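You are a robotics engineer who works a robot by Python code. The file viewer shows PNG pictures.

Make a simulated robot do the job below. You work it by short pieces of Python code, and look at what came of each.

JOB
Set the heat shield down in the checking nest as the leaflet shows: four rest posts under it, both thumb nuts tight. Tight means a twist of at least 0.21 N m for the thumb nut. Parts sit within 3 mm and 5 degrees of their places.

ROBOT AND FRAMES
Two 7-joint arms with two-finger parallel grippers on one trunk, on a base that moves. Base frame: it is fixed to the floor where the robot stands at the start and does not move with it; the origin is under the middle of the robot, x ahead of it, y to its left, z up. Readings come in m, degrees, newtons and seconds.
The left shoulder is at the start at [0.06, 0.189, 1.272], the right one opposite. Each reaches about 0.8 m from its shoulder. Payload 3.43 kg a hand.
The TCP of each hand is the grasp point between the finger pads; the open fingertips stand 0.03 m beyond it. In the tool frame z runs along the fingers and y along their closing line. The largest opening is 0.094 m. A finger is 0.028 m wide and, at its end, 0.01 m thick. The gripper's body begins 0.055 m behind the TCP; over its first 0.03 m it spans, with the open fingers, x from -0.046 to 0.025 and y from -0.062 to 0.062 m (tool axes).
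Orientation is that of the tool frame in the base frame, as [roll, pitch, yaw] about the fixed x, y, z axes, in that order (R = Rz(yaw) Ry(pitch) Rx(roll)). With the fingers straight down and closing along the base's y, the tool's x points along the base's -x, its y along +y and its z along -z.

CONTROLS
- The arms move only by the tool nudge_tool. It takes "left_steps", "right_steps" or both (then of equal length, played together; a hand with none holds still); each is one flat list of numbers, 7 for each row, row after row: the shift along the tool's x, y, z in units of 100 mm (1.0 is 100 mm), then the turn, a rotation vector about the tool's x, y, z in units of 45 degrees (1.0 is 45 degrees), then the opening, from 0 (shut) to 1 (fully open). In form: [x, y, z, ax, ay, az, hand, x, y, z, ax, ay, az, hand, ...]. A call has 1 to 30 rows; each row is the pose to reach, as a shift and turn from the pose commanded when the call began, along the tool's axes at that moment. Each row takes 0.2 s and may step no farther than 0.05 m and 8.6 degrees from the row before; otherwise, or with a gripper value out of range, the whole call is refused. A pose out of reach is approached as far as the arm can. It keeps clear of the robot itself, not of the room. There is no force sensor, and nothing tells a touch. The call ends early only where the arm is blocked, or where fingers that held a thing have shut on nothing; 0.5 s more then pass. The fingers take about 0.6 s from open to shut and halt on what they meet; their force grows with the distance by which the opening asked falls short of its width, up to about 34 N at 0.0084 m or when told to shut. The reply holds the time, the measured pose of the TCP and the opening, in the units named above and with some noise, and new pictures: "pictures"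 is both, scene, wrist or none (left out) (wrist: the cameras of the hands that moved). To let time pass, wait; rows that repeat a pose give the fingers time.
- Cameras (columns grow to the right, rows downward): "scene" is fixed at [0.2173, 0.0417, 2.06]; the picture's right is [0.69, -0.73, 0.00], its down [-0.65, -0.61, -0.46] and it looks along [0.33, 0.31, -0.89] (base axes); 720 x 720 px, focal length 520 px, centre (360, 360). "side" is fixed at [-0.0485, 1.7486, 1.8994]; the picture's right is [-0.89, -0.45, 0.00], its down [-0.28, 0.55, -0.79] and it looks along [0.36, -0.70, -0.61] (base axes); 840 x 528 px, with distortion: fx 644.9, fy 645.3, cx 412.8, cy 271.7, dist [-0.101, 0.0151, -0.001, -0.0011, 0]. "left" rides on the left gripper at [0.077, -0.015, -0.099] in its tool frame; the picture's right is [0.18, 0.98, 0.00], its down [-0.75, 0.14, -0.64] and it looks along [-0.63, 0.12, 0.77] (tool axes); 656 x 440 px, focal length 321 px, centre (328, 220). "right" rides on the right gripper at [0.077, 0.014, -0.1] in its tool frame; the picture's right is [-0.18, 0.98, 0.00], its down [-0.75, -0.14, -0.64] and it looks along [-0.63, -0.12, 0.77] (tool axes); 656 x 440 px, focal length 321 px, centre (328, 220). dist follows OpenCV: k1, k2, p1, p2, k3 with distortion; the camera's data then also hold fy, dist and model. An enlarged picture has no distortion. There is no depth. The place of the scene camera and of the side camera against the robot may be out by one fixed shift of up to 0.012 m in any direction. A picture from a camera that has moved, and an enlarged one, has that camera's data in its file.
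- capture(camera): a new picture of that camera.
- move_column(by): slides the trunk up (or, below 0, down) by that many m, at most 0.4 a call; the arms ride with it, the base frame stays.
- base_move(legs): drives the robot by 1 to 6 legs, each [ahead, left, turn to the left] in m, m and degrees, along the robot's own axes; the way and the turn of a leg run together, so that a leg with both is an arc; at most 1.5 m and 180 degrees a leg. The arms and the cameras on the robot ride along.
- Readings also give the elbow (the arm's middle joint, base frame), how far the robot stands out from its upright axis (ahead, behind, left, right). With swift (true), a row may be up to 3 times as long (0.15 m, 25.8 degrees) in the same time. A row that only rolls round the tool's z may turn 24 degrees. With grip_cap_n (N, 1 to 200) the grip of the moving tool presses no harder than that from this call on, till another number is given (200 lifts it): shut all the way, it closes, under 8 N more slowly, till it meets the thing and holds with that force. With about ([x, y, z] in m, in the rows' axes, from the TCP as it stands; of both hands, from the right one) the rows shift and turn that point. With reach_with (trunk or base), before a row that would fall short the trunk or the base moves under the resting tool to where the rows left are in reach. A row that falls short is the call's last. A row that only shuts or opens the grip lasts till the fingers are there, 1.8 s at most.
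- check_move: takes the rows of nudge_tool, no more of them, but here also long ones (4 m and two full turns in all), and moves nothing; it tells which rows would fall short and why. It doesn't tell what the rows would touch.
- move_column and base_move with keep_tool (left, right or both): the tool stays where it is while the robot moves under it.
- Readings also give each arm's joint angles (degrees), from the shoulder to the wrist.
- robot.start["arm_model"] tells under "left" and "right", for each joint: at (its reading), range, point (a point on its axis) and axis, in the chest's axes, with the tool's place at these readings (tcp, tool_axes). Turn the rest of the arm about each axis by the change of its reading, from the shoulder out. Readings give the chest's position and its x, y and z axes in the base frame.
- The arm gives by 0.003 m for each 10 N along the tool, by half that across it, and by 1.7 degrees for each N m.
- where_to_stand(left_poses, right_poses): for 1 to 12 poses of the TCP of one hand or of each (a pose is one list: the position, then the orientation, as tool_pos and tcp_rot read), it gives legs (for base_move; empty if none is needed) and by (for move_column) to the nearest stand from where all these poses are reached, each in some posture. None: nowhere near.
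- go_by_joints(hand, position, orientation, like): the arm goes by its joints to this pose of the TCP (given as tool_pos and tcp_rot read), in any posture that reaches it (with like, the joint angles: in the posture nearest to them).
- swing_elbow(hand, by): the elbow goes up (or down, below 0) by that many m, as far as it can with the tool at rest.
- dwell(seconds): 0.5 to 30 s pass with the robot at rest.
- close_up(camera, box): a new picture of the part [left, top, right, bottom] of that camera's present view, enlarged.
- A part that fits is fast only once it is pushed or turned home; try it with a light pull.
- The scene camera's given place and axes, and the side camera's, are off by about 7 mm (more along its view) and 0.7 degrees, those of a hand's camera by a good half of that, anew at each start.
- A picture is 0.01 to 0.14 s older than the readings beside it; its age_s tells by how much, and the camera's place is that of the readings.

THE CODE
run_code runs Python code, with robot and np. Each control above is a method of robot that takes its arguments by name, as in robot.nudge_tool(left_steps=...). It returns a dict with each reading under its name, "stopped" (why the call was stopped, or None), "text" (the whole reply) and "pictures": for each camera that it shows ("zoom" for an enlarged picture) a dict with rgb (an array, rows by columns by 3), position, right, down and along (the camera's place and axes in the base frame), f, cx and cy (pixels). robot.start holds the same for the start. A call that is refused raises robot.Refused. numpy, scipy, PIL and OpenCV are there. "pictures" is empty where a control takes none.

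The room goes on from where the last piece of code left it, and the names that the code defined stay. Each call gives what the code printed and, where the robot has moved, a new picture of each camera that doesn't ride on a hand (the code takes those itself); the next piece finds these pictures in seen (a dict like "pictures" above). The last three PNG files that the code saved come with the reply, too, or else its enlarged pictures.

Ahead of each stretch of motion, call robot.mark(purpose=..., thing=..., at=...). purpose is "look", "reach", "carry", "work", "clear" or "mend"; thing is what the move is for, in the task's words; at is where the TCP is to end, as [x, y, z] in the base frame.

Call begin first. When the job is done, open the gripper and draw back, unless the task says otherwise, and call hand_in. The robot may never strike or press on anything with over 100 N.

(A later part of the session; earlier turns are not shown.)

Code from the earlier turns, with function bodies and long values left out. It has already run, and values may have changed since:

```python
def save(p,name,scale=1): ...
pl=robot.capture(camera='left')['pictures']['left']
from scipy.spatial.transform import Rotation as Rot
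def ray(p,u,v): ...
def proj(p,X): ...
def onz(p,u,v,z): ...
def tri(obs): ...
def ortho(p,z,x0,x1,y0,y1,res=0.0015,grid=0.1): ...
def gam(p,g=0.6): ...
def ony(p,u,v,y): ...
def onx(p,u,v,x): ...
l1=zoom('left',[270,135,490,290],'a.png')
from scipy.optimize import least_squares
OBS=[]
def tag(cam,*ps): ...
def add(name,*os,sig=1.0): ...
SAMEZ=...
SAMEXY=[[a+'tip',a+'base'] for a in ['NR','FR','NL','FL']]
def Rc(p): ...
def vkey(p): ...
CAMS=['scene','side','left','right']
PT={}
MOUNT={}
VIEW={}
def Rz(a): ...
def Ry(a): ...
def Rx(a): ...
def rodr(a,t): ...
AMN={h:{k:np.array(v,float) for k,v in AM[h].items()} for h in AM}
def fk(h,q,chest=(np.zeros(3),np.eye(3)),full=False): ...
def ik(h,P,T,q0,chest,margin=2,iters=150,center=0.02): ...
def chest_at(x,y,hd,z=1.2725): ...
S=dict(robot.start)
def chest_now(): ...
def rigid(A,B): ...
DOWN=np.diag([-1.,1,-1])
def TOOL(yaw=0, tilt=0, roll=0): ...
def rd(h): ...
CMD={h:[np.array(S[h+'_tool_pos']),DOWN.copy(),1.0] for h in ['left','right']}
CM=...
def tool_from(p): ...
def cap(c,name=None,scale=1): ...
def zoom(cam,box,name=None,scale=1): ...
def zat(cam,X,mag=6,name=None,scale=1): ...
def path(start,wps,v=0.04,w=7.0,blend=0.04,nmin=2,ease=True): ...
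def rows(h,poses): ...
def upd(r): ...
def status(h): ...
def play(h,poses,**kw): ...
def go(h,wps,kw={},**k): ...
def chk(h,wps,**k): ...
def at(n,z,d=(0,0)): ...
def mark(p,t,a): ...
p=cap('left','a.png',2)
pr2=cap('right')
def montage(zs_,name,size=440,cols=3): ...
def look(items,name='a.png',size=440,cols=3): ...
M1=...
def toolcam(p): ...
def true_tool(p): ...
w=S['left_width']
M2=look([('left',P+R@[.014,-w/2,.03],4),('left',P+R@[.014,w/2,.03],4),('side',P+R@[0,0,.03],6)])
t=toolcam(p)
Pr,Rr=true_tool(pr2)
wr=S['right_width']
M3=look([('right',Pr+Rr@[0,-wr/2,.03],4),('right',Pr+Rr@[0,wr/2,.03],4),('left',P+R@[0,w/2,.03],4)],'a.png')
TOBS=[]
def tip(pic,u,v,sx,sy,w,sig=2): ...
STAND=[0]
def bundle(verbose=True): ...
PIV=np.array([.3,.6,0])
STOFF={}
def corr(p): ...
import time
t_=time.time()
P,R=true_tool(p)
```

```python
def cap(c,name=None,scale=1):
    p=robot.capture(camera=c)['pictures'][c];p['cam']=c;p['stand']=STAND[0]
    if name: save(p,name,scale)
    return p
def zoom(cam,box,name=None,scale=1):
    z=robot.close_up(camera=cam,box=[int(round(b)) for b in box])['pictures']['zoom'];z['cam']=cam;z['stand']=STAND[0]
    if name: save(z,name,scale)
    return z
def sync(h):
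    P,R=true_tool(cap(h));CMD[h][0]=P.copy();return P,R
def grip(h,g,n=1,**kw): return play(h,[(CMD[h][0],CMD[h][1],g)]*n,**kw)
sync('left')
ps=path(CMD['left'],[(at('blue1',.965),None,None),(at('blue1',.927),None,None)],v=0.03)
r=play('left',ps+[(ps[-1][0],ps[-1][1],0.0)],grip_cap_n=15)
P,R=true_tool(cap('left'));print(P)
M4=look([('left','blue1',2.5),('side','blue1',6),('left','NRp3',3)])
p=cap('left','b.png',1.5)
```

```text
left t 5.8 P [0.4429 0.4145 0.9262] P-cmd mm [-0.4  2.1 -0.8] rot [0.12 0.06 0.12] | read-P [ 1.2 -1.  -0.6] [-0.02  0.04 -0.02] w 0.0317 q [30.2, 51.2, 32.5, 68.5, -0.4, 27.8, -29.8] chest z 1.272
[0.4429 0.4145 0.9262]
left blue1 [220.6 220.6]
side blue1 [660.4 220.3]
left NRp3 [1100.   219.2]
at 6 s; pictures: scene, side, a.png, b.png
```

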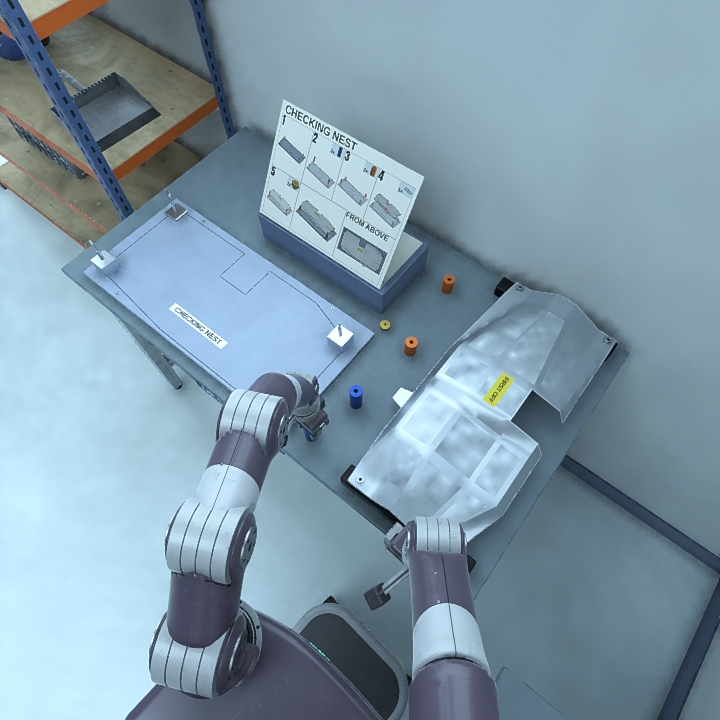

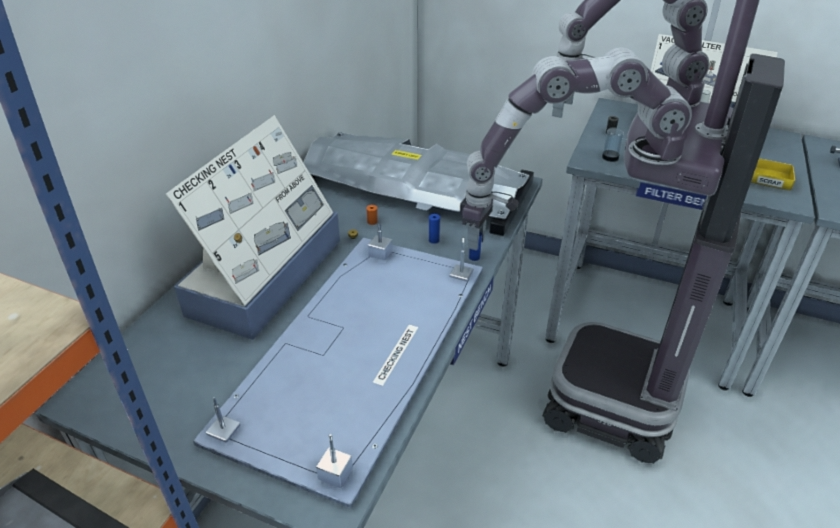

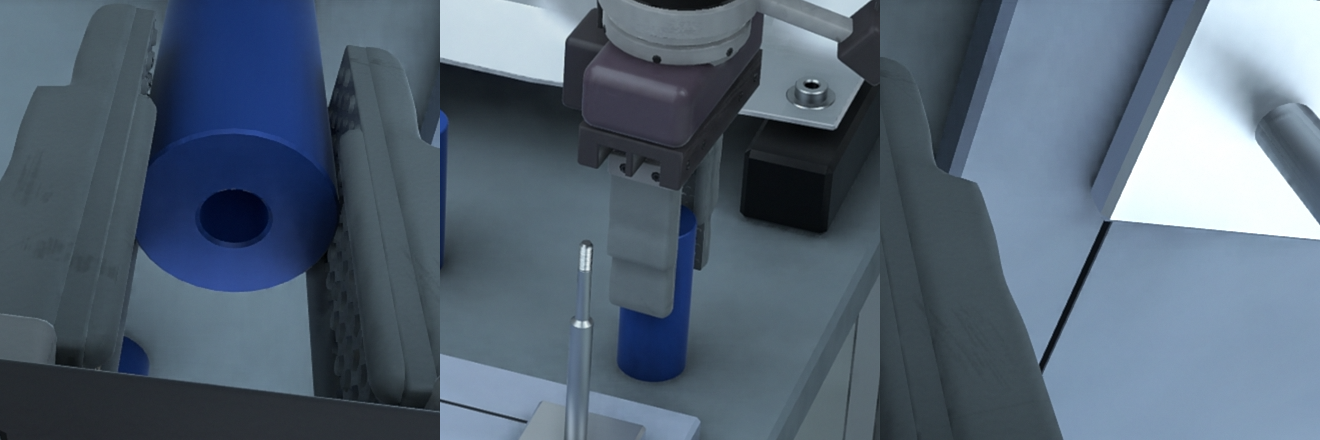

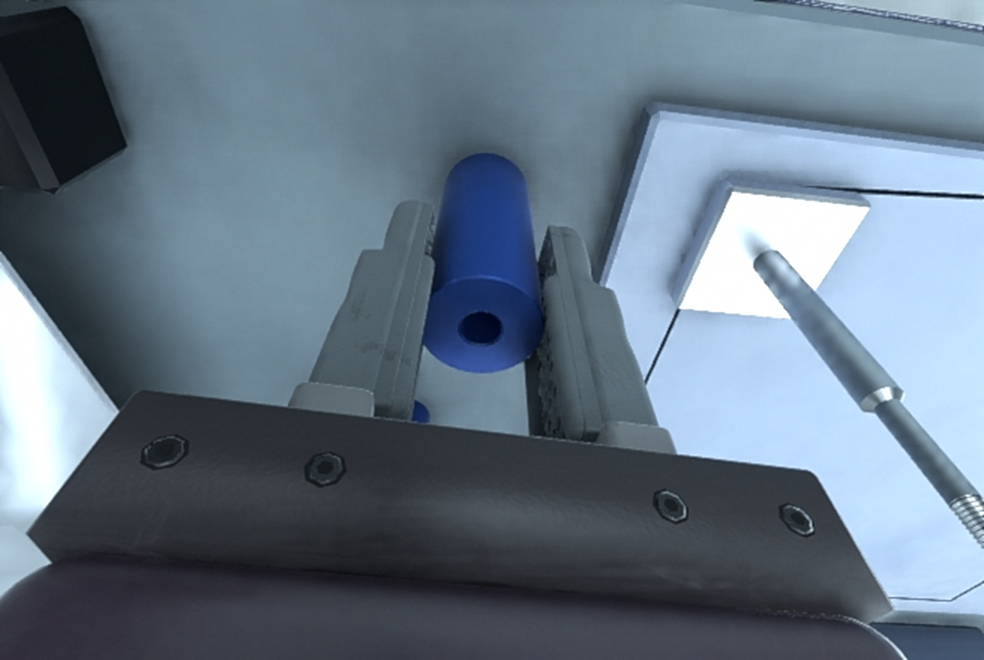

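```python
add('NRp3',(M4[2],1111,219),sig=1.5);add('NRp1',(p,733/1.5,192/1.5),sig=.7);add('NRp2',(p,868/1.5,207/1.5),sig=.7);add('nD',(p,950/1.5,601/1.5),sig=.7)
mark('carry','blue rest post',at('NRtip',.948))
r=go('left',[(at('blue1',1.075,(0,0.015)),None,None),(at('NRtip',1.075,(0,-.001)),None,None),(at('NRtip',1.062,(0,-.001)),None,None)])
P,R=true_tool(cap('left'));print(P)
M5=look([('left',P+[0,0,.005],2.5),('side','NRtip',6),('scene','NRtip',6),('left','NRbase',5),('left','scrNR',5),('left','sl_nearL',5)])
p=cap('left','b.png',1.5)
```

```text
left t 8.1 P [0.4396 0.514  1.0603] P-cmd mm [ 1.6  1.4 -1.7] rot [0.1  0.18 0.17] | read-P [-1.1 -0.9  0.5] [-0.1  -0.08 -0.07] w 0.0317 q [40.6, 44.1, 22.0, 64.9, -0.2, 49.0, -40.4] chest z 1.272
[0.4396 0.514  1.0603]
left [0.4396 0.514  1.0653] [220.2 219. ]
side NRtip [660.1 220.8]
scene NRtip [1100.6  220.9]
left NRbase [220.2 661.8]
left scrNR [660.5 659.8]
left sl_nearL [420.3 409.8]
at 8 s; pictures: scene, side, a.png, b.png
```

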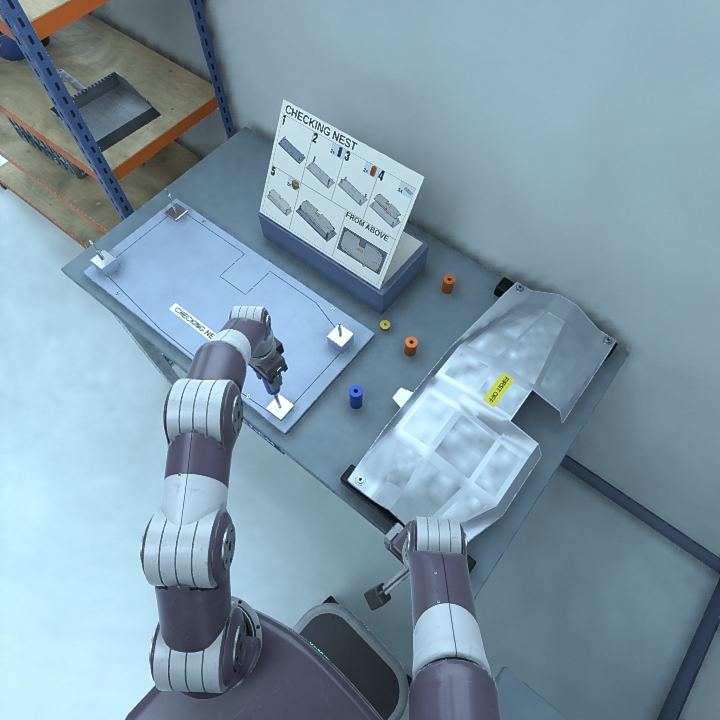

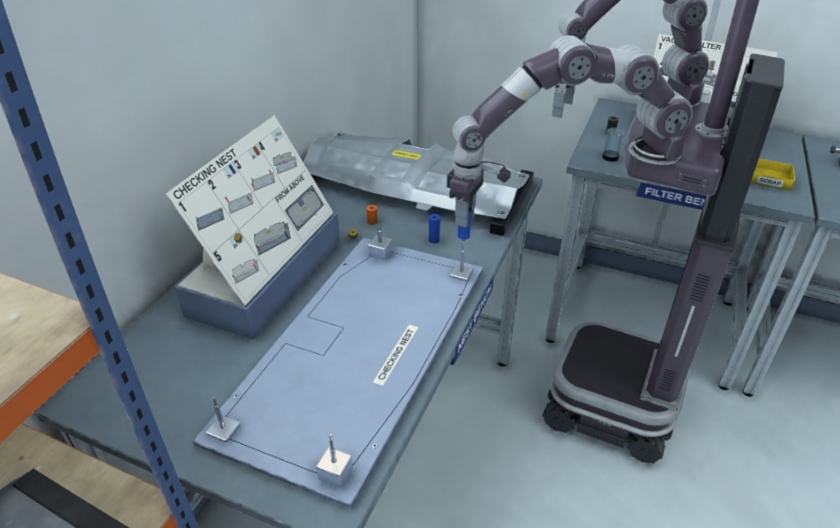

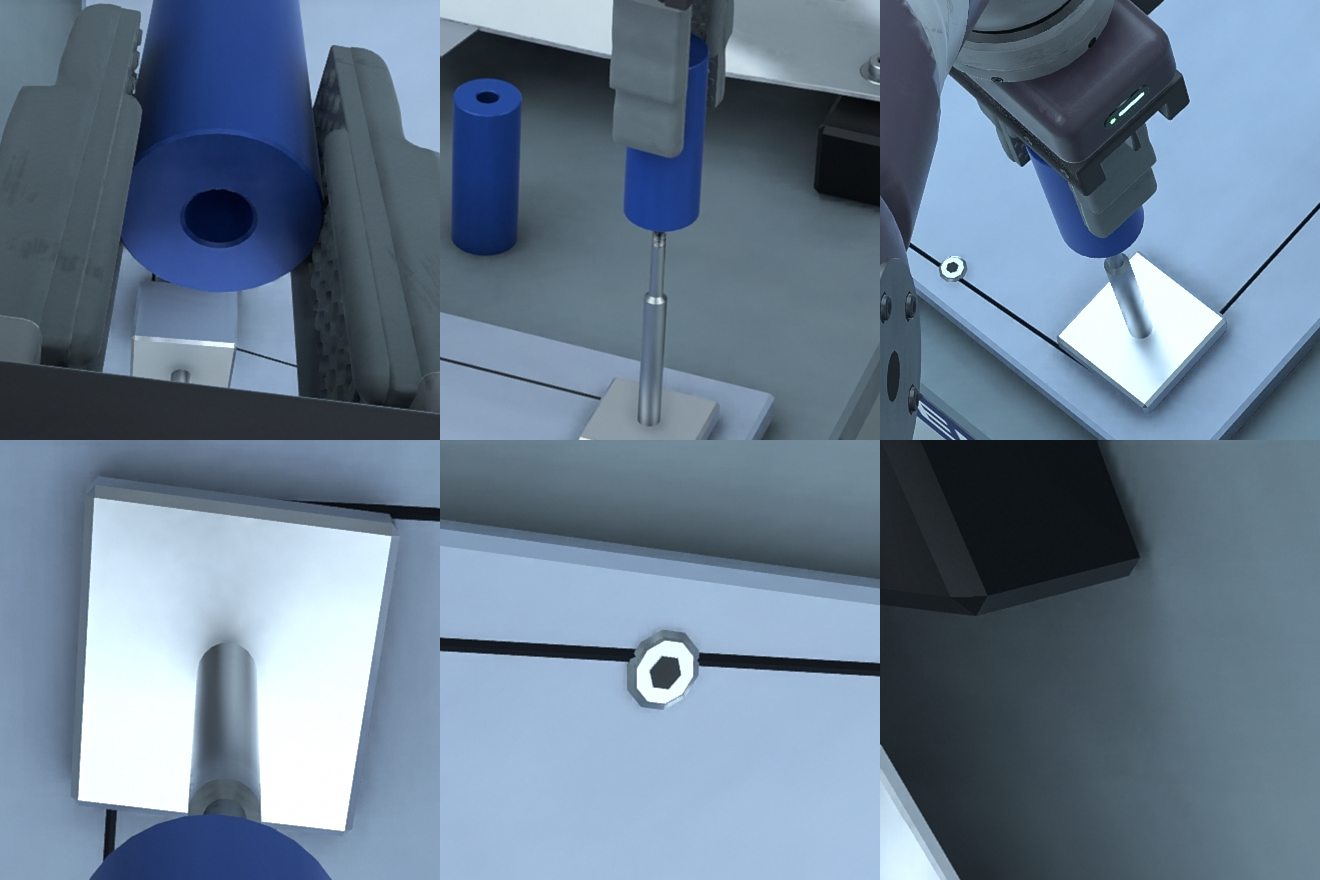

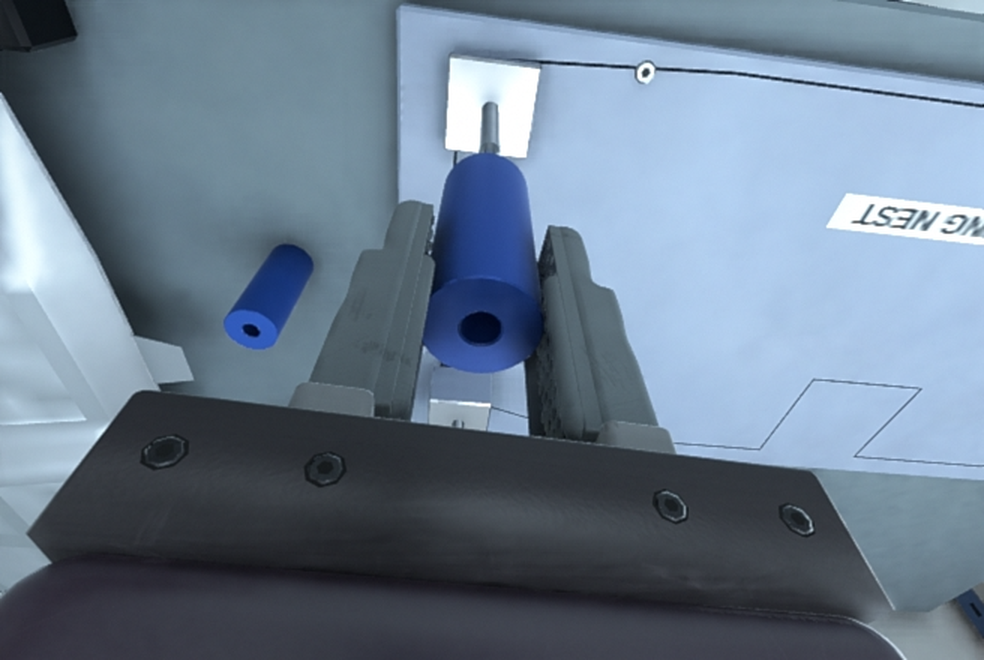

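```python
add('NRp1',(M5[3],95,498),sig=1.5);add('NRp2',(M5[3],391,536),sig=1.5);add('NRp3',(M5[3],79,799),sig=1.5);add('NRp4',(M5[3],345,830),sig=1.5);SAMEZ[5].append('NRp4')
add('scrNR',(M5[4],665.5,672),(M5[2],952.5,267))
add('blue2',(p,251/1.5,330/1.5),sig=.7);add('nD',(p,760/1.5,449/1.5),sig=.7);add('nC',(p,814/1.5,379.5/1.5),sig=.7);add('nB',(p,921/1.5,388.5/1.5),sig=.7);add('nA',(p,855/1.5,457/1.5),sig=.7);add('wC',(p,847/1.5,193/1.5),sig=.7);add('wD',(p,826/1.5,228/1.5),sig=.7)
bundle()
from scipy.ndimage import map_coordinates,gaussian_filter,gaussian_filter1d
def edge_search(z,uv,nrm,rng=8,key=None):
    im=z['rgb'].astype(float);s=np.arange(-rng,rng+.01,.25)
    xy=uv[:,None,:]+nrm[:,None,:]*s[None,:,None]-0.5
    pr_=np.stack([map_coordinates(im[...,c],[xy[...,1],xy[...,0]],order=1,mode='nearest') for c in range(3)],-1)
    g=np.linalg.norm(gaussian_filter1d(pr_,3,axis=1,order=1),axis=2)*4
    i=g.argmax(1);return uv+nrm*s[i][:,None],g.max(1)*((i>0)&(i<len(s)-1)),pr_[np.arange(len(i)),np.maximum(i-14,0)]
def cyl_model(c,B,A,r,h,n=30):
    """silhouette points (sides and bottom rim) and outward neighbours"""
    A=A/np.linalg.norm(A);d=c['position']-B;d=d-A*(d@A);D=np.linalg.norm(d);e1_=d/D;e2_=np.cross(A,e1_);a0=np.arccos(r/D)
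    an=np.r_[np.full(n,a0),np.full(n,-a0),np.linspace(-a0,a0,n)];hh=np.r_[np.linspace(.002,h-.002,n),np.linspace(.002,h-.002,n),np.full(n,.0004)]
    N=np.cos(an)[:,None]*e1_+np.sin(an)[:,None]*e2_;X=B+N*r+hh[:,None]*A
    Tn=np.vstack([np.tile(A,(2*n,1)),np.cross(A,N[2*n:])]);uv=proj(c,X);t=proj(c,X+1e-4*Tn)-uv;nn=np.stack([t[:,1],-t[:,0]],1);nn/=np.linalg.norm(nn,axis=1)[:,None]
    nn*=np.sign(((proj(c,X+1e-4*N)-uv)*nn).sum(1))[:,None];return uv,nn
ISCOL={'blue':lambda c:(c[:,2]>1.7*c[:,1])&(c[:,2]>2.2*c[:,0]),'orange':lambda c:(c[:,0]>1.6*c[:,2])&(c[:,0]>1.25*c[:,1])}
def cyl_fit(pics,B0,col,h,r0=.016,name=None):
    cs=[corr(z) for z in pics];x=np.r_[np.array(B0)*1e3,0,0,r0*1e3];x0=x.copy()
    mk=lambda x,c:cyl_model(c,x[:3]*1e-3,np.array([x[3]/57.3,x[4]/57.3,1]),x[5]*1e-3,h)
    for rg in (.003,.0015,.001):
        E=[]
        for c in cs:
            sc_=c['f']/((x[:3]*1e-3-c['position'])@c['along']);uv,nn=mk(x,c);e,g,ci=edge_search(c,uv,nn,max(rg*sc_,4));H,W=c['rgb'].shape[:2]
            ok=(g>6)&ISCOL[col](ci)&(e[:,0]>2)&(e[:,0]<W-2)&(e[:,1]>2)&(e[:,1]<H-2);E.append((e,nn,ok,sc_))
        def res(x): return np.concatenate([((mk(x,c)[0]-e)*nn).sum(1)[ok]/s_/2e-4 for c,(e,nn,ok,s_) in zip(cs,E)]+[(x-x0)/[3,3,2,1,1,.3]])
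        s=least_squares(res,x,loss='cauchy');x=s.x
    print('bottom',x[:3].round(1),'lean',x[3:5].round(2),'r',x[5].round(2),'n',[int(e[2].sum()) for e in E],'med mm',(np.median(np.abs(s.fun))*.2).round(2))
    return x[:3]*1e-3
P,R=true_tool(p);print(P)
B0=P+[0,0,-.07]
B=cyl_fit([zat('left',B0+[0,0,.02],2.2),zat('side',B0),zat('scene',B0)],B0,'blue',.075)
print((B-PT['NRtip'])*1e3, (B-P)*1e3, PT['NRbase'])
B=cyl_fit([zat('left',B0+[0,0,.02],2.2)],B0,'blue',.075)
B=cyl_fit([zat('side',B0),zat('scene',B0)],B0,'blue',.075)
save(np.zeros((8,8,3),np.uint8),'a.png')
```

```text
rms 0.34 tool rms 0.54 [ 0.0139  0.03    0.0009  0.0244  0.0216  0.0395 -0.0641] view rms [0.99 0.39 0.86 0.41 0.35 0.35]
scene [-0.3 -4.6 12.4] [-0.03  0.24  0.87] | side [ 0.4 -4.2 -5.5] [-0.02 -0.07 -0.01] | left [ 2.8 -0.4  3. ] [-0.1  -0.2  -0.15] | right [ 1.9 -4.2 -5.3] [-0.02 -0.2  -0.23]
[0.4388 0.5136 1.0605]
bottom [438.9 513.3 986.1] lean [-0.14  0.21] r 15.85 n [16, 72, 26] med mm 0.12
[ 0.2298 -1.5967  3.946 ] [  0.1445  -0.3735 -74.3443] [0.4387 0.5148 0.8756]
bottom [436.9 513.3 989.7] lean [0.04 1.39] r 15.22 n [24] med mm 0.07
bottom [439.  513.1 986.1] lean [-0.26  0.4 ] r 15.83 n [72, 25] med mm 0.09
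at 8 s; pictures: a.png
```

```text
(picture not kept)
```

```python
def rel(h,d): return CMD[h][0]+np.array(d)*1e-3
r=go('left',[(rel('left',[-.2,1.5,-2]),None,None),(rel('left',[-.2,1.5,-39]),None,None)],v=0.015,blend=0.002)
P,R=true_tool(cap('left'));B0=P+[0,0,-.0743]
zz=[zat('left',B0+[0,0,.02],2.2),zat('side',B0,6,'a.png'),zat('scene',B0)]
B=cyl_fit(zz,B0,'blue',.08,.0159)
print((B-PT['NRtip'])*1e3, (B-P)*1e3)
```

```text
left t 9.5 P [0.4378 0.5154 1.021 ] P-cmd mm [ 0.   1.3 -2. ] rot [0.11 0.16 0.01] | read-P [ 1.2 -0.5 -0. ] [-0.11 -0.06  0.09] w 0.0317 q [40.7, 48.6, 23.1, 63.0, -0.2, 45.3, -40.5] chest z 1.2712
bottom [438.4 514.9 946.9] lean [0.11 0.01] r 15.82 n [17, 71, 25] med mm 0.09
[ -0.3086   0.0466 -35.3205] [  0.545   -0.4858 -74.1407]
at 9 s; pictures: scene, side, a.png
```

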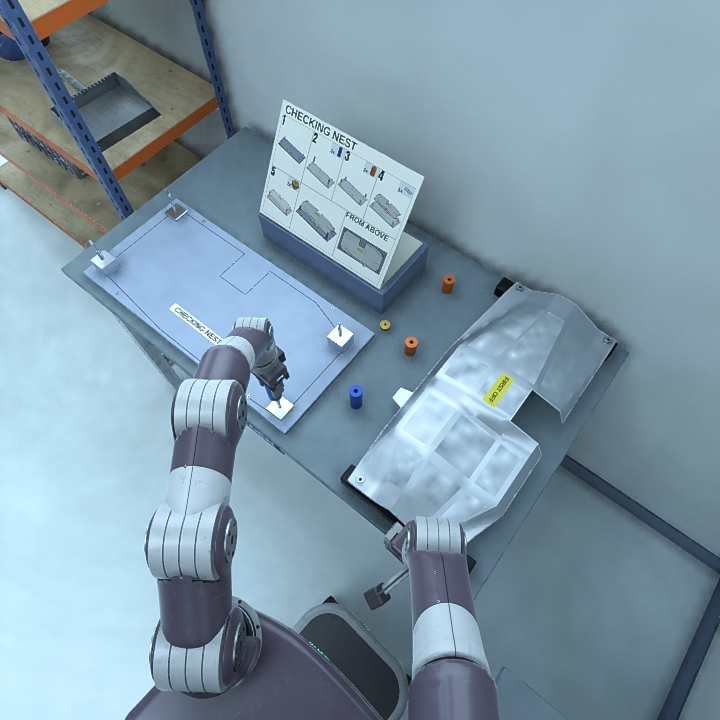

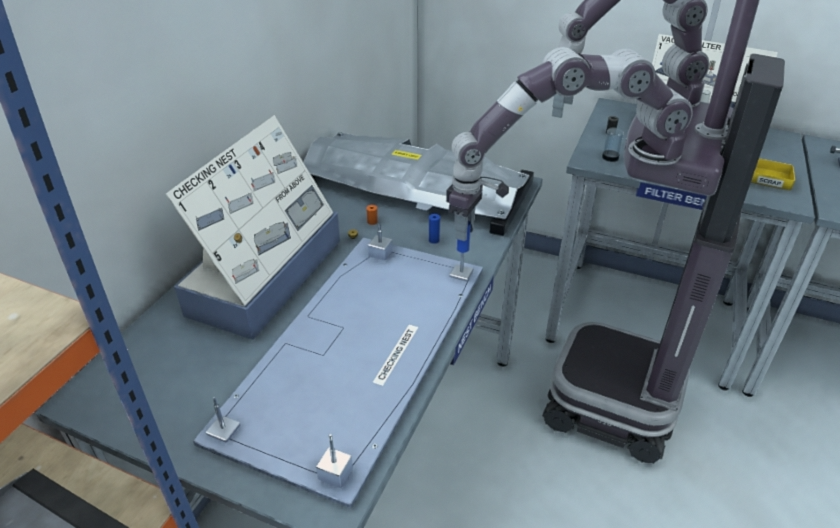

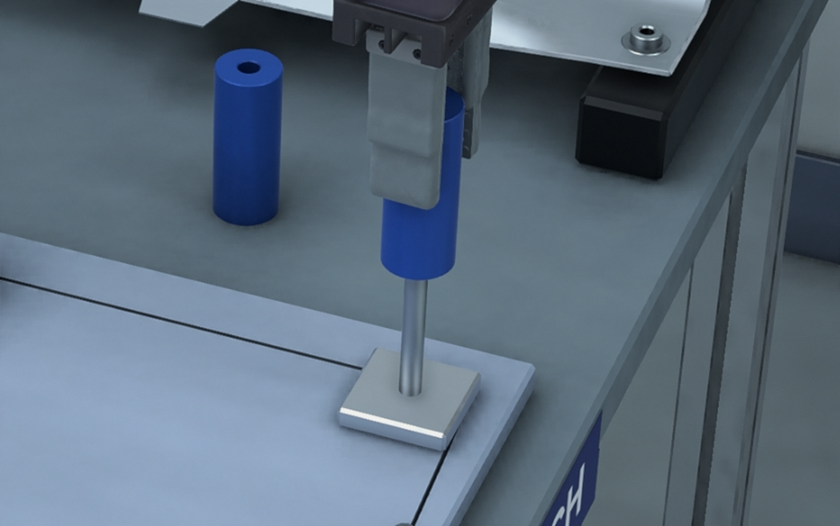

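```python
r=go('left',[(rel('left',[.3,0,-72.8]),None,None)],v=0.015)
P,R=true_tool(cap('left'));B0=P+[0,0,-.0743]
zz=[zat('left',B0+[0,0,.04],1.6,'b.png'),zat('side',B0+[0,0,.03],6,'a.png'),zat('scene',B0)]
B=cyl_fit(zz,B0,'blue',.08,.0159)
print((B-PT['NRbase'])*1e3, (B-P)*1e3)
```

```text
left t 11.3 P [0.4393 0.5143 0.9493] P-cmd mm [ 1.2  0.2 -0.9] rot [0.18 0.17 0.1 ] | read-P [-2.4  0.6  0.7] [-0.18 -0.07  0.  ] w 0.0317 q [40.7, 58.3, 24.0, 57.7, -0.2, 39.9, -40.4] chest z 1.2712
bottom [438.8 514.1 875.9] lean [-0.14 -0.3 ] r 15.79 n [6, 71, 12] med mm 0.08
[ 0.1483 -0.7427  0.3056] [ -0.459   -0.2259 -73.4379]
at 11 s; pictures: scene, side, b.png, a.png
```

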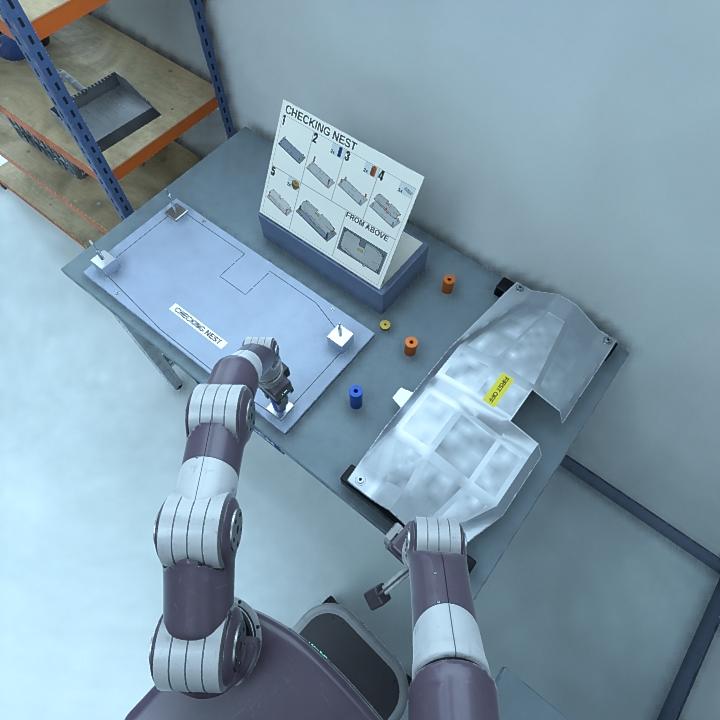

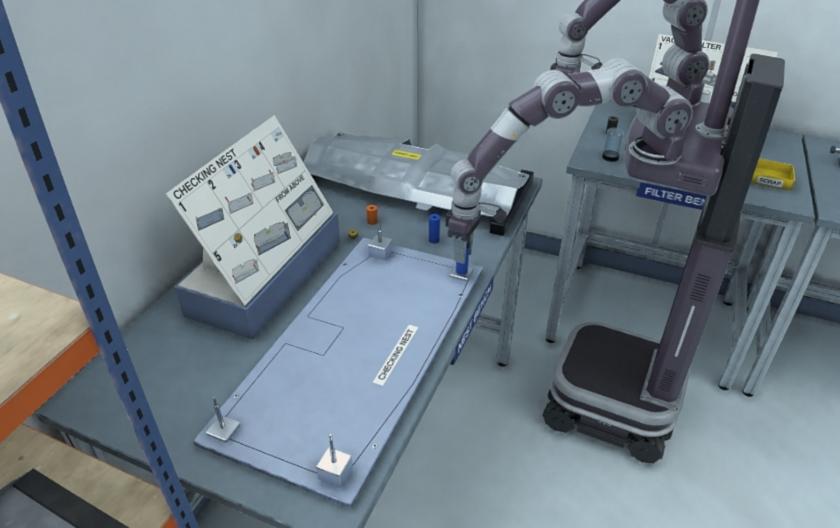

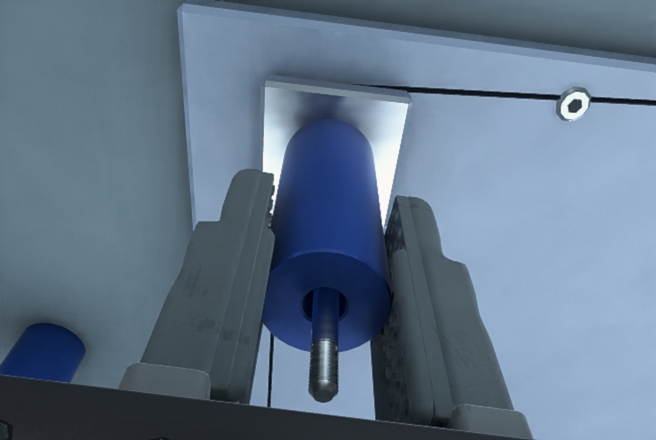

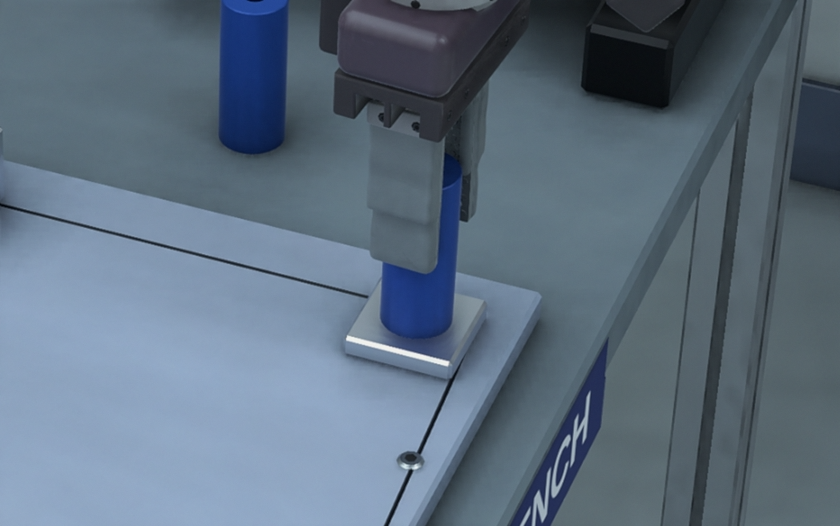

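```python
mark('clear','blue rest post',at('NRtip',1.03))
grip('left',.6)
mark('reach','second blue rest post',at('blue2',.926))
wp=[(rel('left',[0,0,100]),None,None),(at('blue2',1.02,(-.003,0)),TOOL(5,10),None),(at('blue2',.927,(0,-.0005)),None,None)]
chk('left',wp)
r=go('left',wp)
p=cap('left','b.png',1.5);P,R=true_tool(p);print(P,PT['blue2'])
M=look([('left','blue2',2.5),('side','blue2',6),('scene','NRtip',6)])
```

```text
left t 11.8 P [0.4399 0.5124 0.9486] P-cmd mm [ 1.8 -1.7 -1.6] rot [-0.03  0.2   0.18] | read-P [-2.3  1.3  0.9] [ 0.02 -0.   -0.08] w 0.0567 q [40.5, 58.5, 24.0, 57.7, -0.2, 39.9, -40.3] chest z 1.2711
12 every row is in reach
left t 14.6 P [0.5779 0.3894 0.9258] P-cmd mm [ 1.  -0.8 -1.2] rot [-0.14  0.03  0.12] | read-P [ 0.1  0.8 -0. ] [ 0.02  0.16 -0.04] w 0.0567 q [22.3, 68.3, 20.2, 47.7, 5.2, 34.3, -21.2] chest z 1.2729
[0.5779 0.3894 0.9258] [0.5769 0.3906 0.9303]
left blue2 [220.3 220.8]
side blue2 [660.1 220.1]
scene NRtip [1100.5  220.5]
at 15 s; pictures: scene, side, b.png, a.png
```

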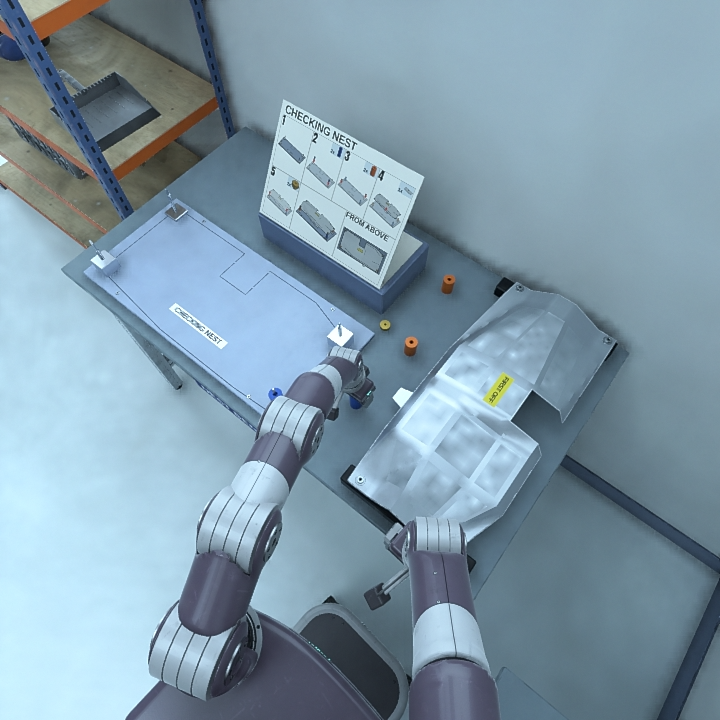

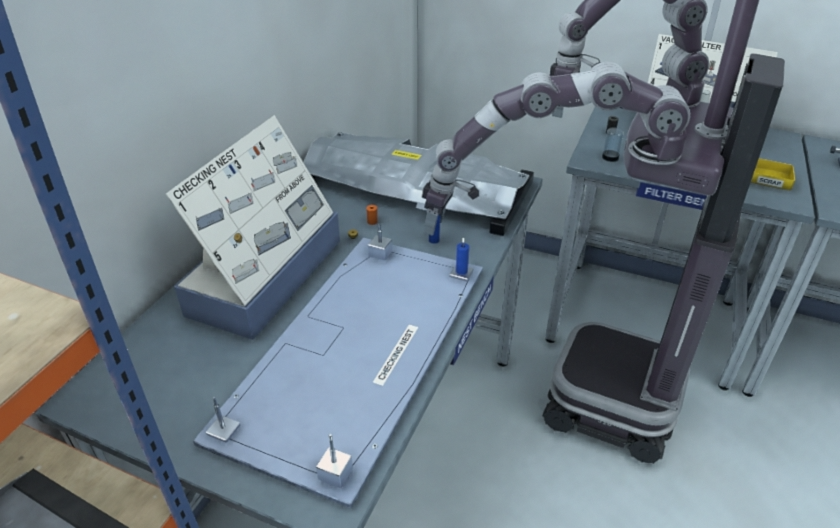

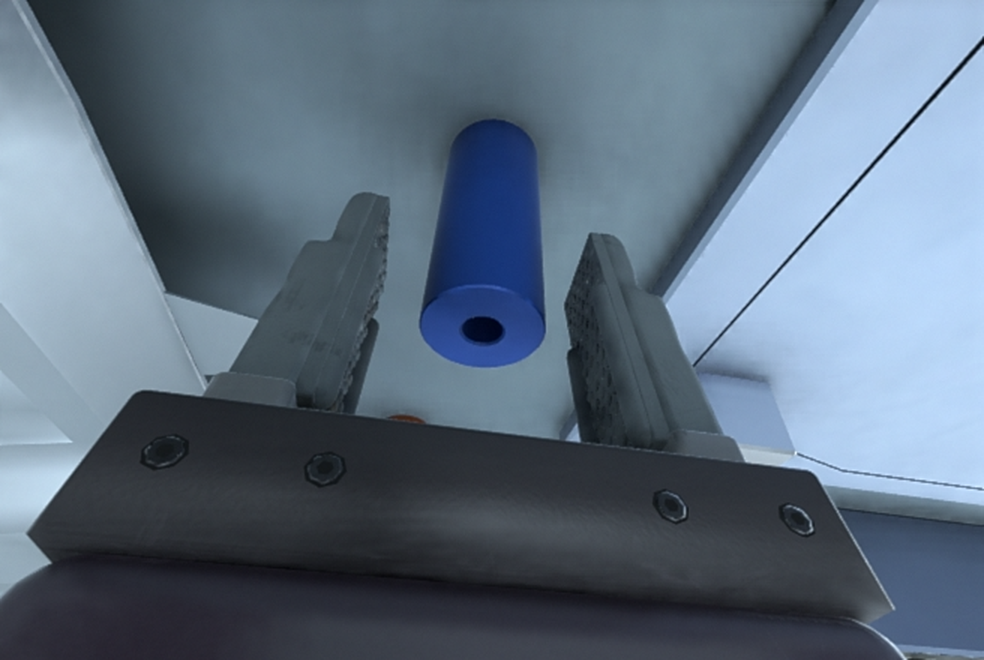

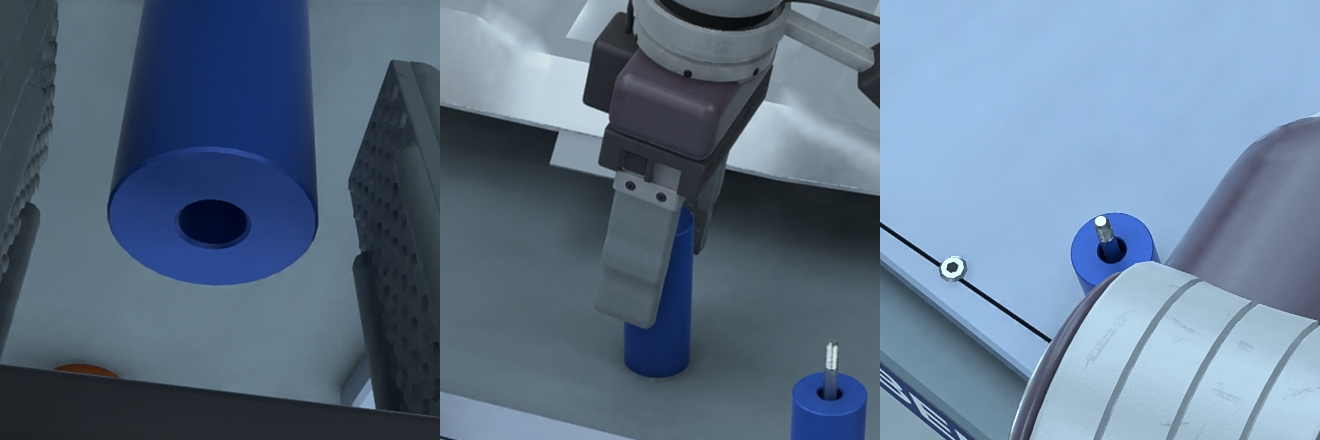

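```python
add('blue2',(M[0],213.5,224));add('NRtip',(M[2],1101,221))
def marg(h,q): return np.minimum(q-AMN[h]['range'][:,0],AMN[h]['range'][:,1]-q).min().round(1)
for B_ in [(.35,.64,4),(.38,.62,4)]:
    ch=chest_at(*B_);print(B_)
    for h,n,z,T in [('left','FLtip',1.07,TOOL(30,10)),('left','FLtip',.95,TOOL(30,10)),
                ('right','or2',.90,TOOL(0,15)),('right','or2',1.03,TOOL(0,15)),('right','FRtip',1.03,TOOL(0,15)),('right','FRtip',.955,TOOL(0,15)),
                ('left','or1',.90,TOOL(-45,15)),('left','or1',1.05,TOOL(-45,15)),('left','NLtip',1.05,TOOL(60,15)),('left','NLtip',.955,TOOL(60,15))]:
        q,e=ik(h,at(n,z),T,S[h+'_joint angles'],ch);print(h,n,z,q.round(0),round(e,4),marg(h,q))
```

```text
(0.35, 0.64, 4)
left FLtip 1.07 [ 52.  27.  34.  82.   9.  29. -34.] 0.0 25.7
left FLtip 0.95 [ 52.  43.  39.  73.  15.  18. -40.] 0.0 37.3
right or2 0.9 [ 6. 79.  7. 51.  1. 27. -3.] 0.0 28.1
right or2 1.03 [ 6. 60.  8. 64.  1. 34. -3.] 0.0 21.5
right FRtip 1.03 [-17. -16.  74. 108. -83.   6. 104.] 0.0002 2.0
right FRtip 0.955 [ -17.  -10.   93.   88. -132.    7.  153.] 0.0001 2.0
left or1 0.9 [-54.  84.   3.  48.  -2.  30.   6.] 0.0002 24.8
left or1 1.05 [-54.  57.  16.  53.  -2.  40.   6.] 0.0 15.4
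left NLtip 1.05 [ 89.  -8.  73.  84.  25.  19. -56.] 0.0 10.4
left NLtip 0.955 [ 89.   3.  90.  63.  38.  13. -69.] 0.0 4.7
(0.38, 0.62, 4)
left FLtip 1.07 [ 57.  27.  34.  81.  10.  30. -40.] 0.0 24.9
left FLtip 0.95 [ 57.  43.  39.  72.  16.  19. -46.] 0.0 36.3
right or2 0.9 [ 4. 72. 12. 62. -0. 19.  0.] 0.0 36.0
right or2 1.03 [ 4. 53. 12. 73. -0. 27.  0.] 0.0 27.8
right FRtip 1.03 [ -26.  -16.   72.  114. -104.    8.  134.] 0.0002 2.0
right FRtip 0.955 [ -26.  -12.   93.   93. -133.   10.  163.] 0.0 2.0
left or1 0.9 [-55.  87. -17.  76.  -4.  19.  10.] 0.0001 8.6
left or1 1.05 [-55.  49.  19.  66.  -3.  32.   8.] 0.0 23.0
left NLtip 1.05 [ 94.  -2.  70.  80.  25.  22. -61.] 0.0 15.9
left NLtip 0.955 [ 94.   8.  88.  58.  33.  17. -69.] 0.0002 6.6
at 15 s; pictures: none, as the robot has not moved
```

```python
for B_ in [(.33,.545,4)]:
    ch=chest_at(*B_);print(B_)
    for h,n,z,T in [('left','FLtip',1.07,TOOL(40,10)),('left','FLtip',.95,TOOL(40,10)),
                ('right','or2',.90,TOOL(4,15)),('right','or2',1.0,TOOL(4,15)),('right','FRtip',1.03,TOOL(25,15)),('right','FRtip',.955,TOOL(25,15)),
                ('left','or1',.90,TOOL(-40,10)),('left','or1',1.05,TOOL(-40,10)),('left','NLtip',1.05,TOOL(65,10)),('left','NLtip',.955,TOOL(65,10))]:
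        q,e=ik(h,at(n,z),T,S[h+'_joint angles'],ch);print(h,n,z,q.round(0),round(e,4),marg(h,q))
bundle()
```

```text
(0.33, 0.545, 4)
left FLtip 1.07 [ 56.  46.  21.  61.   5.  43. -23.] 0.0 12.4
left FLtip 0.95 [ 56.  62.  23.  53.   6.  33. -25.] 0.0 21.9
right or2 0.9 [-4. 88.  2. 40. -2. 35.  5.] 0.0 19.8
right or2 1.0 [-4. 70.  4. 53. -2. 38.  5.] 0.0 17.4
right FRtip 1.03 [-30.  -4.  66.  98. -31.   5.  40.] 0.0 14.4
right FRtip 0.955 [-30.  -4.  93.  72. -33.   4.  42.] 0.0001 2.0
left or1 0.9 [-45.  69.  22.  52.  -0.  28.   1.] 0.0 27.5
left or1 1.05 [-45.  46.  23.  63.  -0.  38.   1.] 0.0 17.2
left NLtip 1.05 [ 84.  27.  36.  82.   9.  26. -31.] 0.0 29.3
left NLtip 0.955 [ 84.  40.  42.  73.  13.  17. -36.] 0.0 38.0
rms 0.34 tool rms 0.55 [ 0.0139  0.0299  0.0009  0.0245  0.0217  0.0395 -0.0642] view rms [0.97 0.39 0.85 0.35 0.4  0.33]
scene [-0.8 -4.9 11.3] [-0.04  0.28  0.9 ] | side [ 0.1 -4.6 -5.9] [-0.01 -0.06  0.02] | left [ 2.8 -0.4  2.8] [-0.13 -0.23 -0.13] | right [ 2.  -4.2 -5.5] [-0.05 -0.21 -0.22]
at 15 s; pictures: none, as the robot has not moved
```

```python
grip('left',0.0)
mark('carry','second blue rest post',at('FLtip',.95))
BB=np.array([.33,.545,0]);tgt=Rz(-4.2)@(at('FLtip',1.085)-BB)
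wp=[(rel('left',[-10,10,158]),None,None),(tgt,TOOL(36,10),None)]
chk('left',wp)
r=go('left',wp)
def drive(x,y,hd,via=[],**kw):
    x0,y0,h0=BASE;legs=[];cx,cy,ch=BASE
    for (a,b,c) in list(via)+[(x,y,hd)]:
        d=Rz(-ch)@[a-cx,b-cy,0];t=np.radians(c-ch)
        if abs(t)>1e-6: d=Rz(-np.degrees(t)/2)@d*(t/2)/np.sin(t/2)
        legs.append([float(d[0]),float(d[1]),float(c-ch)]);cx,cy,ch=a,b,c
    before={h:tool_from(cap(h)) for h in CMD};b0=np.array(S['robot x, y, heading'])
    r=robot.base_move(legs=legs,**kw);upd(r);STAND[0]+=1
    b1=np.array(S['robot x, y, heading']);BASE[:]=list(b1-[.003,.003,0])
    for h in CMD:
        if kw.get('keep_tool') in (h,'both'): continue
        P,R=tool_from(cap(h));Q=Rz(b1[2]-b0[2]);CMD[h][0]=P+Q@(CMD[h][0]-before[h][0]);CMD[h][1]=Q@CMD[h][1]
    print('base',b1,'t',S['clock']);return r
BASE=[0,0,0]
if not r['stopped'] and S['left_width']>.025:
    r=drive(.33,.545,4.2)
    status('left');status('right')
    print(cap('scene')['position'],cap('side')['position'])
    p=cap('left','a.png',1.5)
```

```text
left t 16.5 P [0.5786 0.3905 0.9254] P-cmd mm [ 1.7  0.4 -1.6] rot [-0.02  0.    0.23] | read-P [-0.5 -0.1  0.3] [ 0.    0.2  -0.13] w 0.0314 q [22.4, 68.4, 20.1, 47.7, 5.2, 34.3, -21.3] chest z 1.2729
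14 every row is in reach
left t 19.8 P [0.3784 0.6276 1.083 ] P-cmd mm [ 0.6  0.7 -2. ] rot [ 0.3  -0.12 -0.13] | read-P [-1.6  0.4  0.4] [-0.1   0.02 -0.05] w 0.0314 q [55.4, 43.8, 20.9, 62.3, 4.8, 43.3, -22.8] chest z 1.272
base [0.3316 0.549  4.4   ] t 23.5
left t 23.5 P [0.6581 1.2042 1.0847] P-cmd mm [ 0.5  0.7 -2. ] rot [ 0.31 -0.02 -0.14] | read-P [-1.4 -0.2  0.6] [-0.1  -0.07 -0.04] w 0.0314 q [55.4, 43.7, 21.0, 62.4, 4.8, 43.3, -22.8] chest z 1.272
right t 23.5 P [0.6739 0.6158 1.1868] P-cmd mm [ 0.  -0.4  0.2] rot [-0.03  0.01  0.08] | read-P [-0.6 -0.4  0.5] [ 0.03 -0.01  0.12] w 0.0939 q [-38.3, 14.9, 11.8, 106.3, 0.0, 47.0, 38.2] chest z 1.272
[0.2173 0.0417 2.06  ] [-0.0485  1.7486  1.8994]
at 23 s; pictures: scene, side, a.png
```

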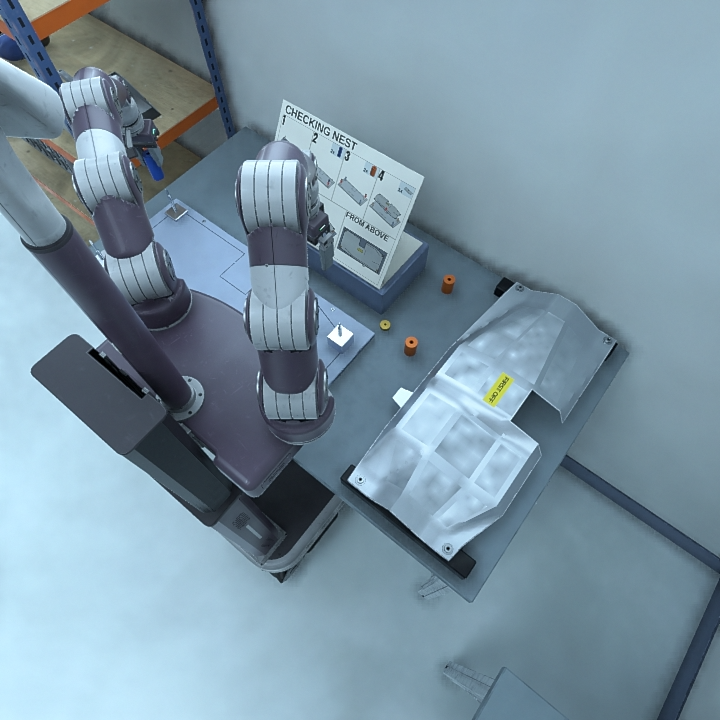

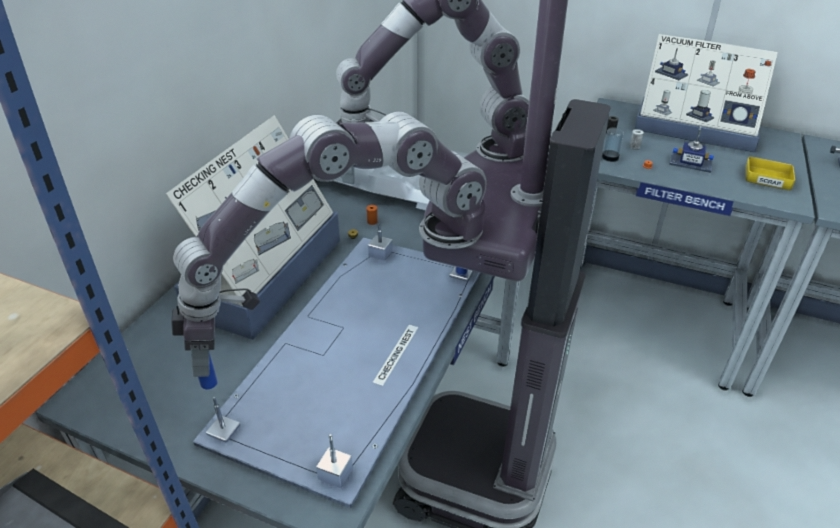

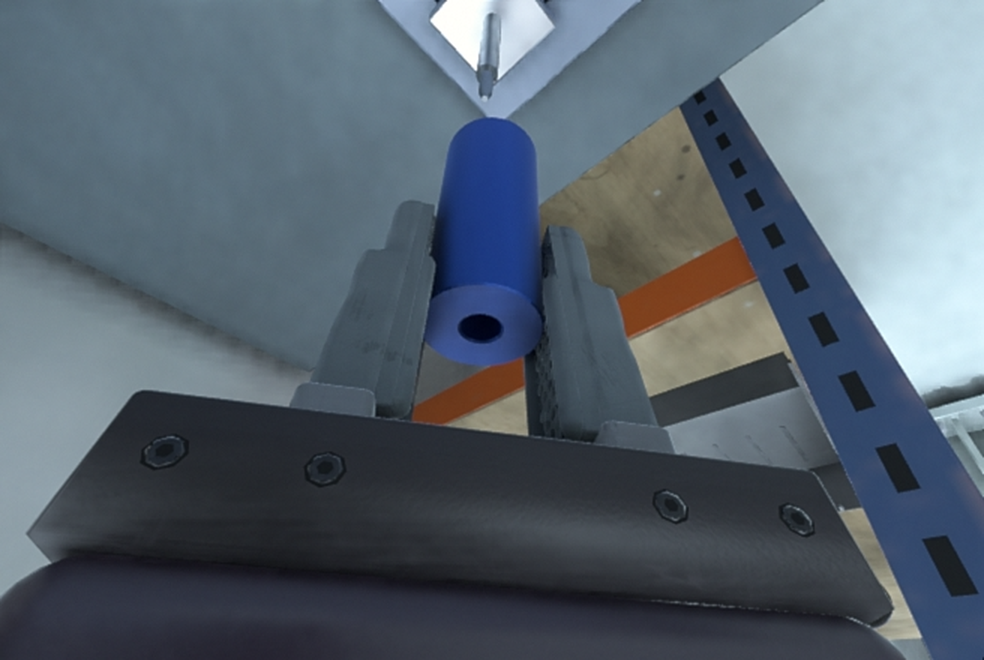

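```python
_cap,_zoom=cap,zoom
def cap(c,name=None,scale=1):
    p=_cap(c,name,scale)
    if c in('scene','side'): p['stand']=0
    return p
def zoom(cam,box,name=None,scale=1):
    p=_zoom(cam,box,name,scale)
    if cam in('scene','side'): p['stand']=0
    return p
P,R=true_tool(cap('left'));B0=P+[0,0,-.075]
zz=[zat('side',B0),zat('scene',B0)]
B=cyl_fit(zz,B0,'blue',.08,.0159);B=cyl_fit(zz,B,'blue',.08,.0159)
print((B-PT['FLtip'])*1e3, (B-P)*1e3)
M=look([('left','FLtip',5),('side',B,6),('scene',B,6),('scene','sl_nearR',6),('right','or2',5),('right','nut1',5)])
zoom('side',[590,90,840,240],'b.png')
pR=cap('right','c.png',1.5)
```

```text
bottom [ 658.1 1201.7 1010.7] lean [-0.68  0.43] r 15.82 n [66, 69] med mm 0.13
bottom [ 658.1 1201.7 1010.7] lean [-0.71  0.44] r 15.81 n [66, 68] med mm 0.11
[-2.8013  3.7071 45.9175] [ -0.0114  -2.5482 -74.0152]
left FLtip [220.4 218.3]
side [0.6581 1.2017 1.0107] [660.1 221. ]
scene [0.6581 1.2017 1.0107] [1100.6  220.6]
scene sl_nearR [220.9 660.2]
right or2 [660.  662.3]
right nut1 [1100.7  661.5]
at 23 s; pictures: a.png, b.png, c.png
```

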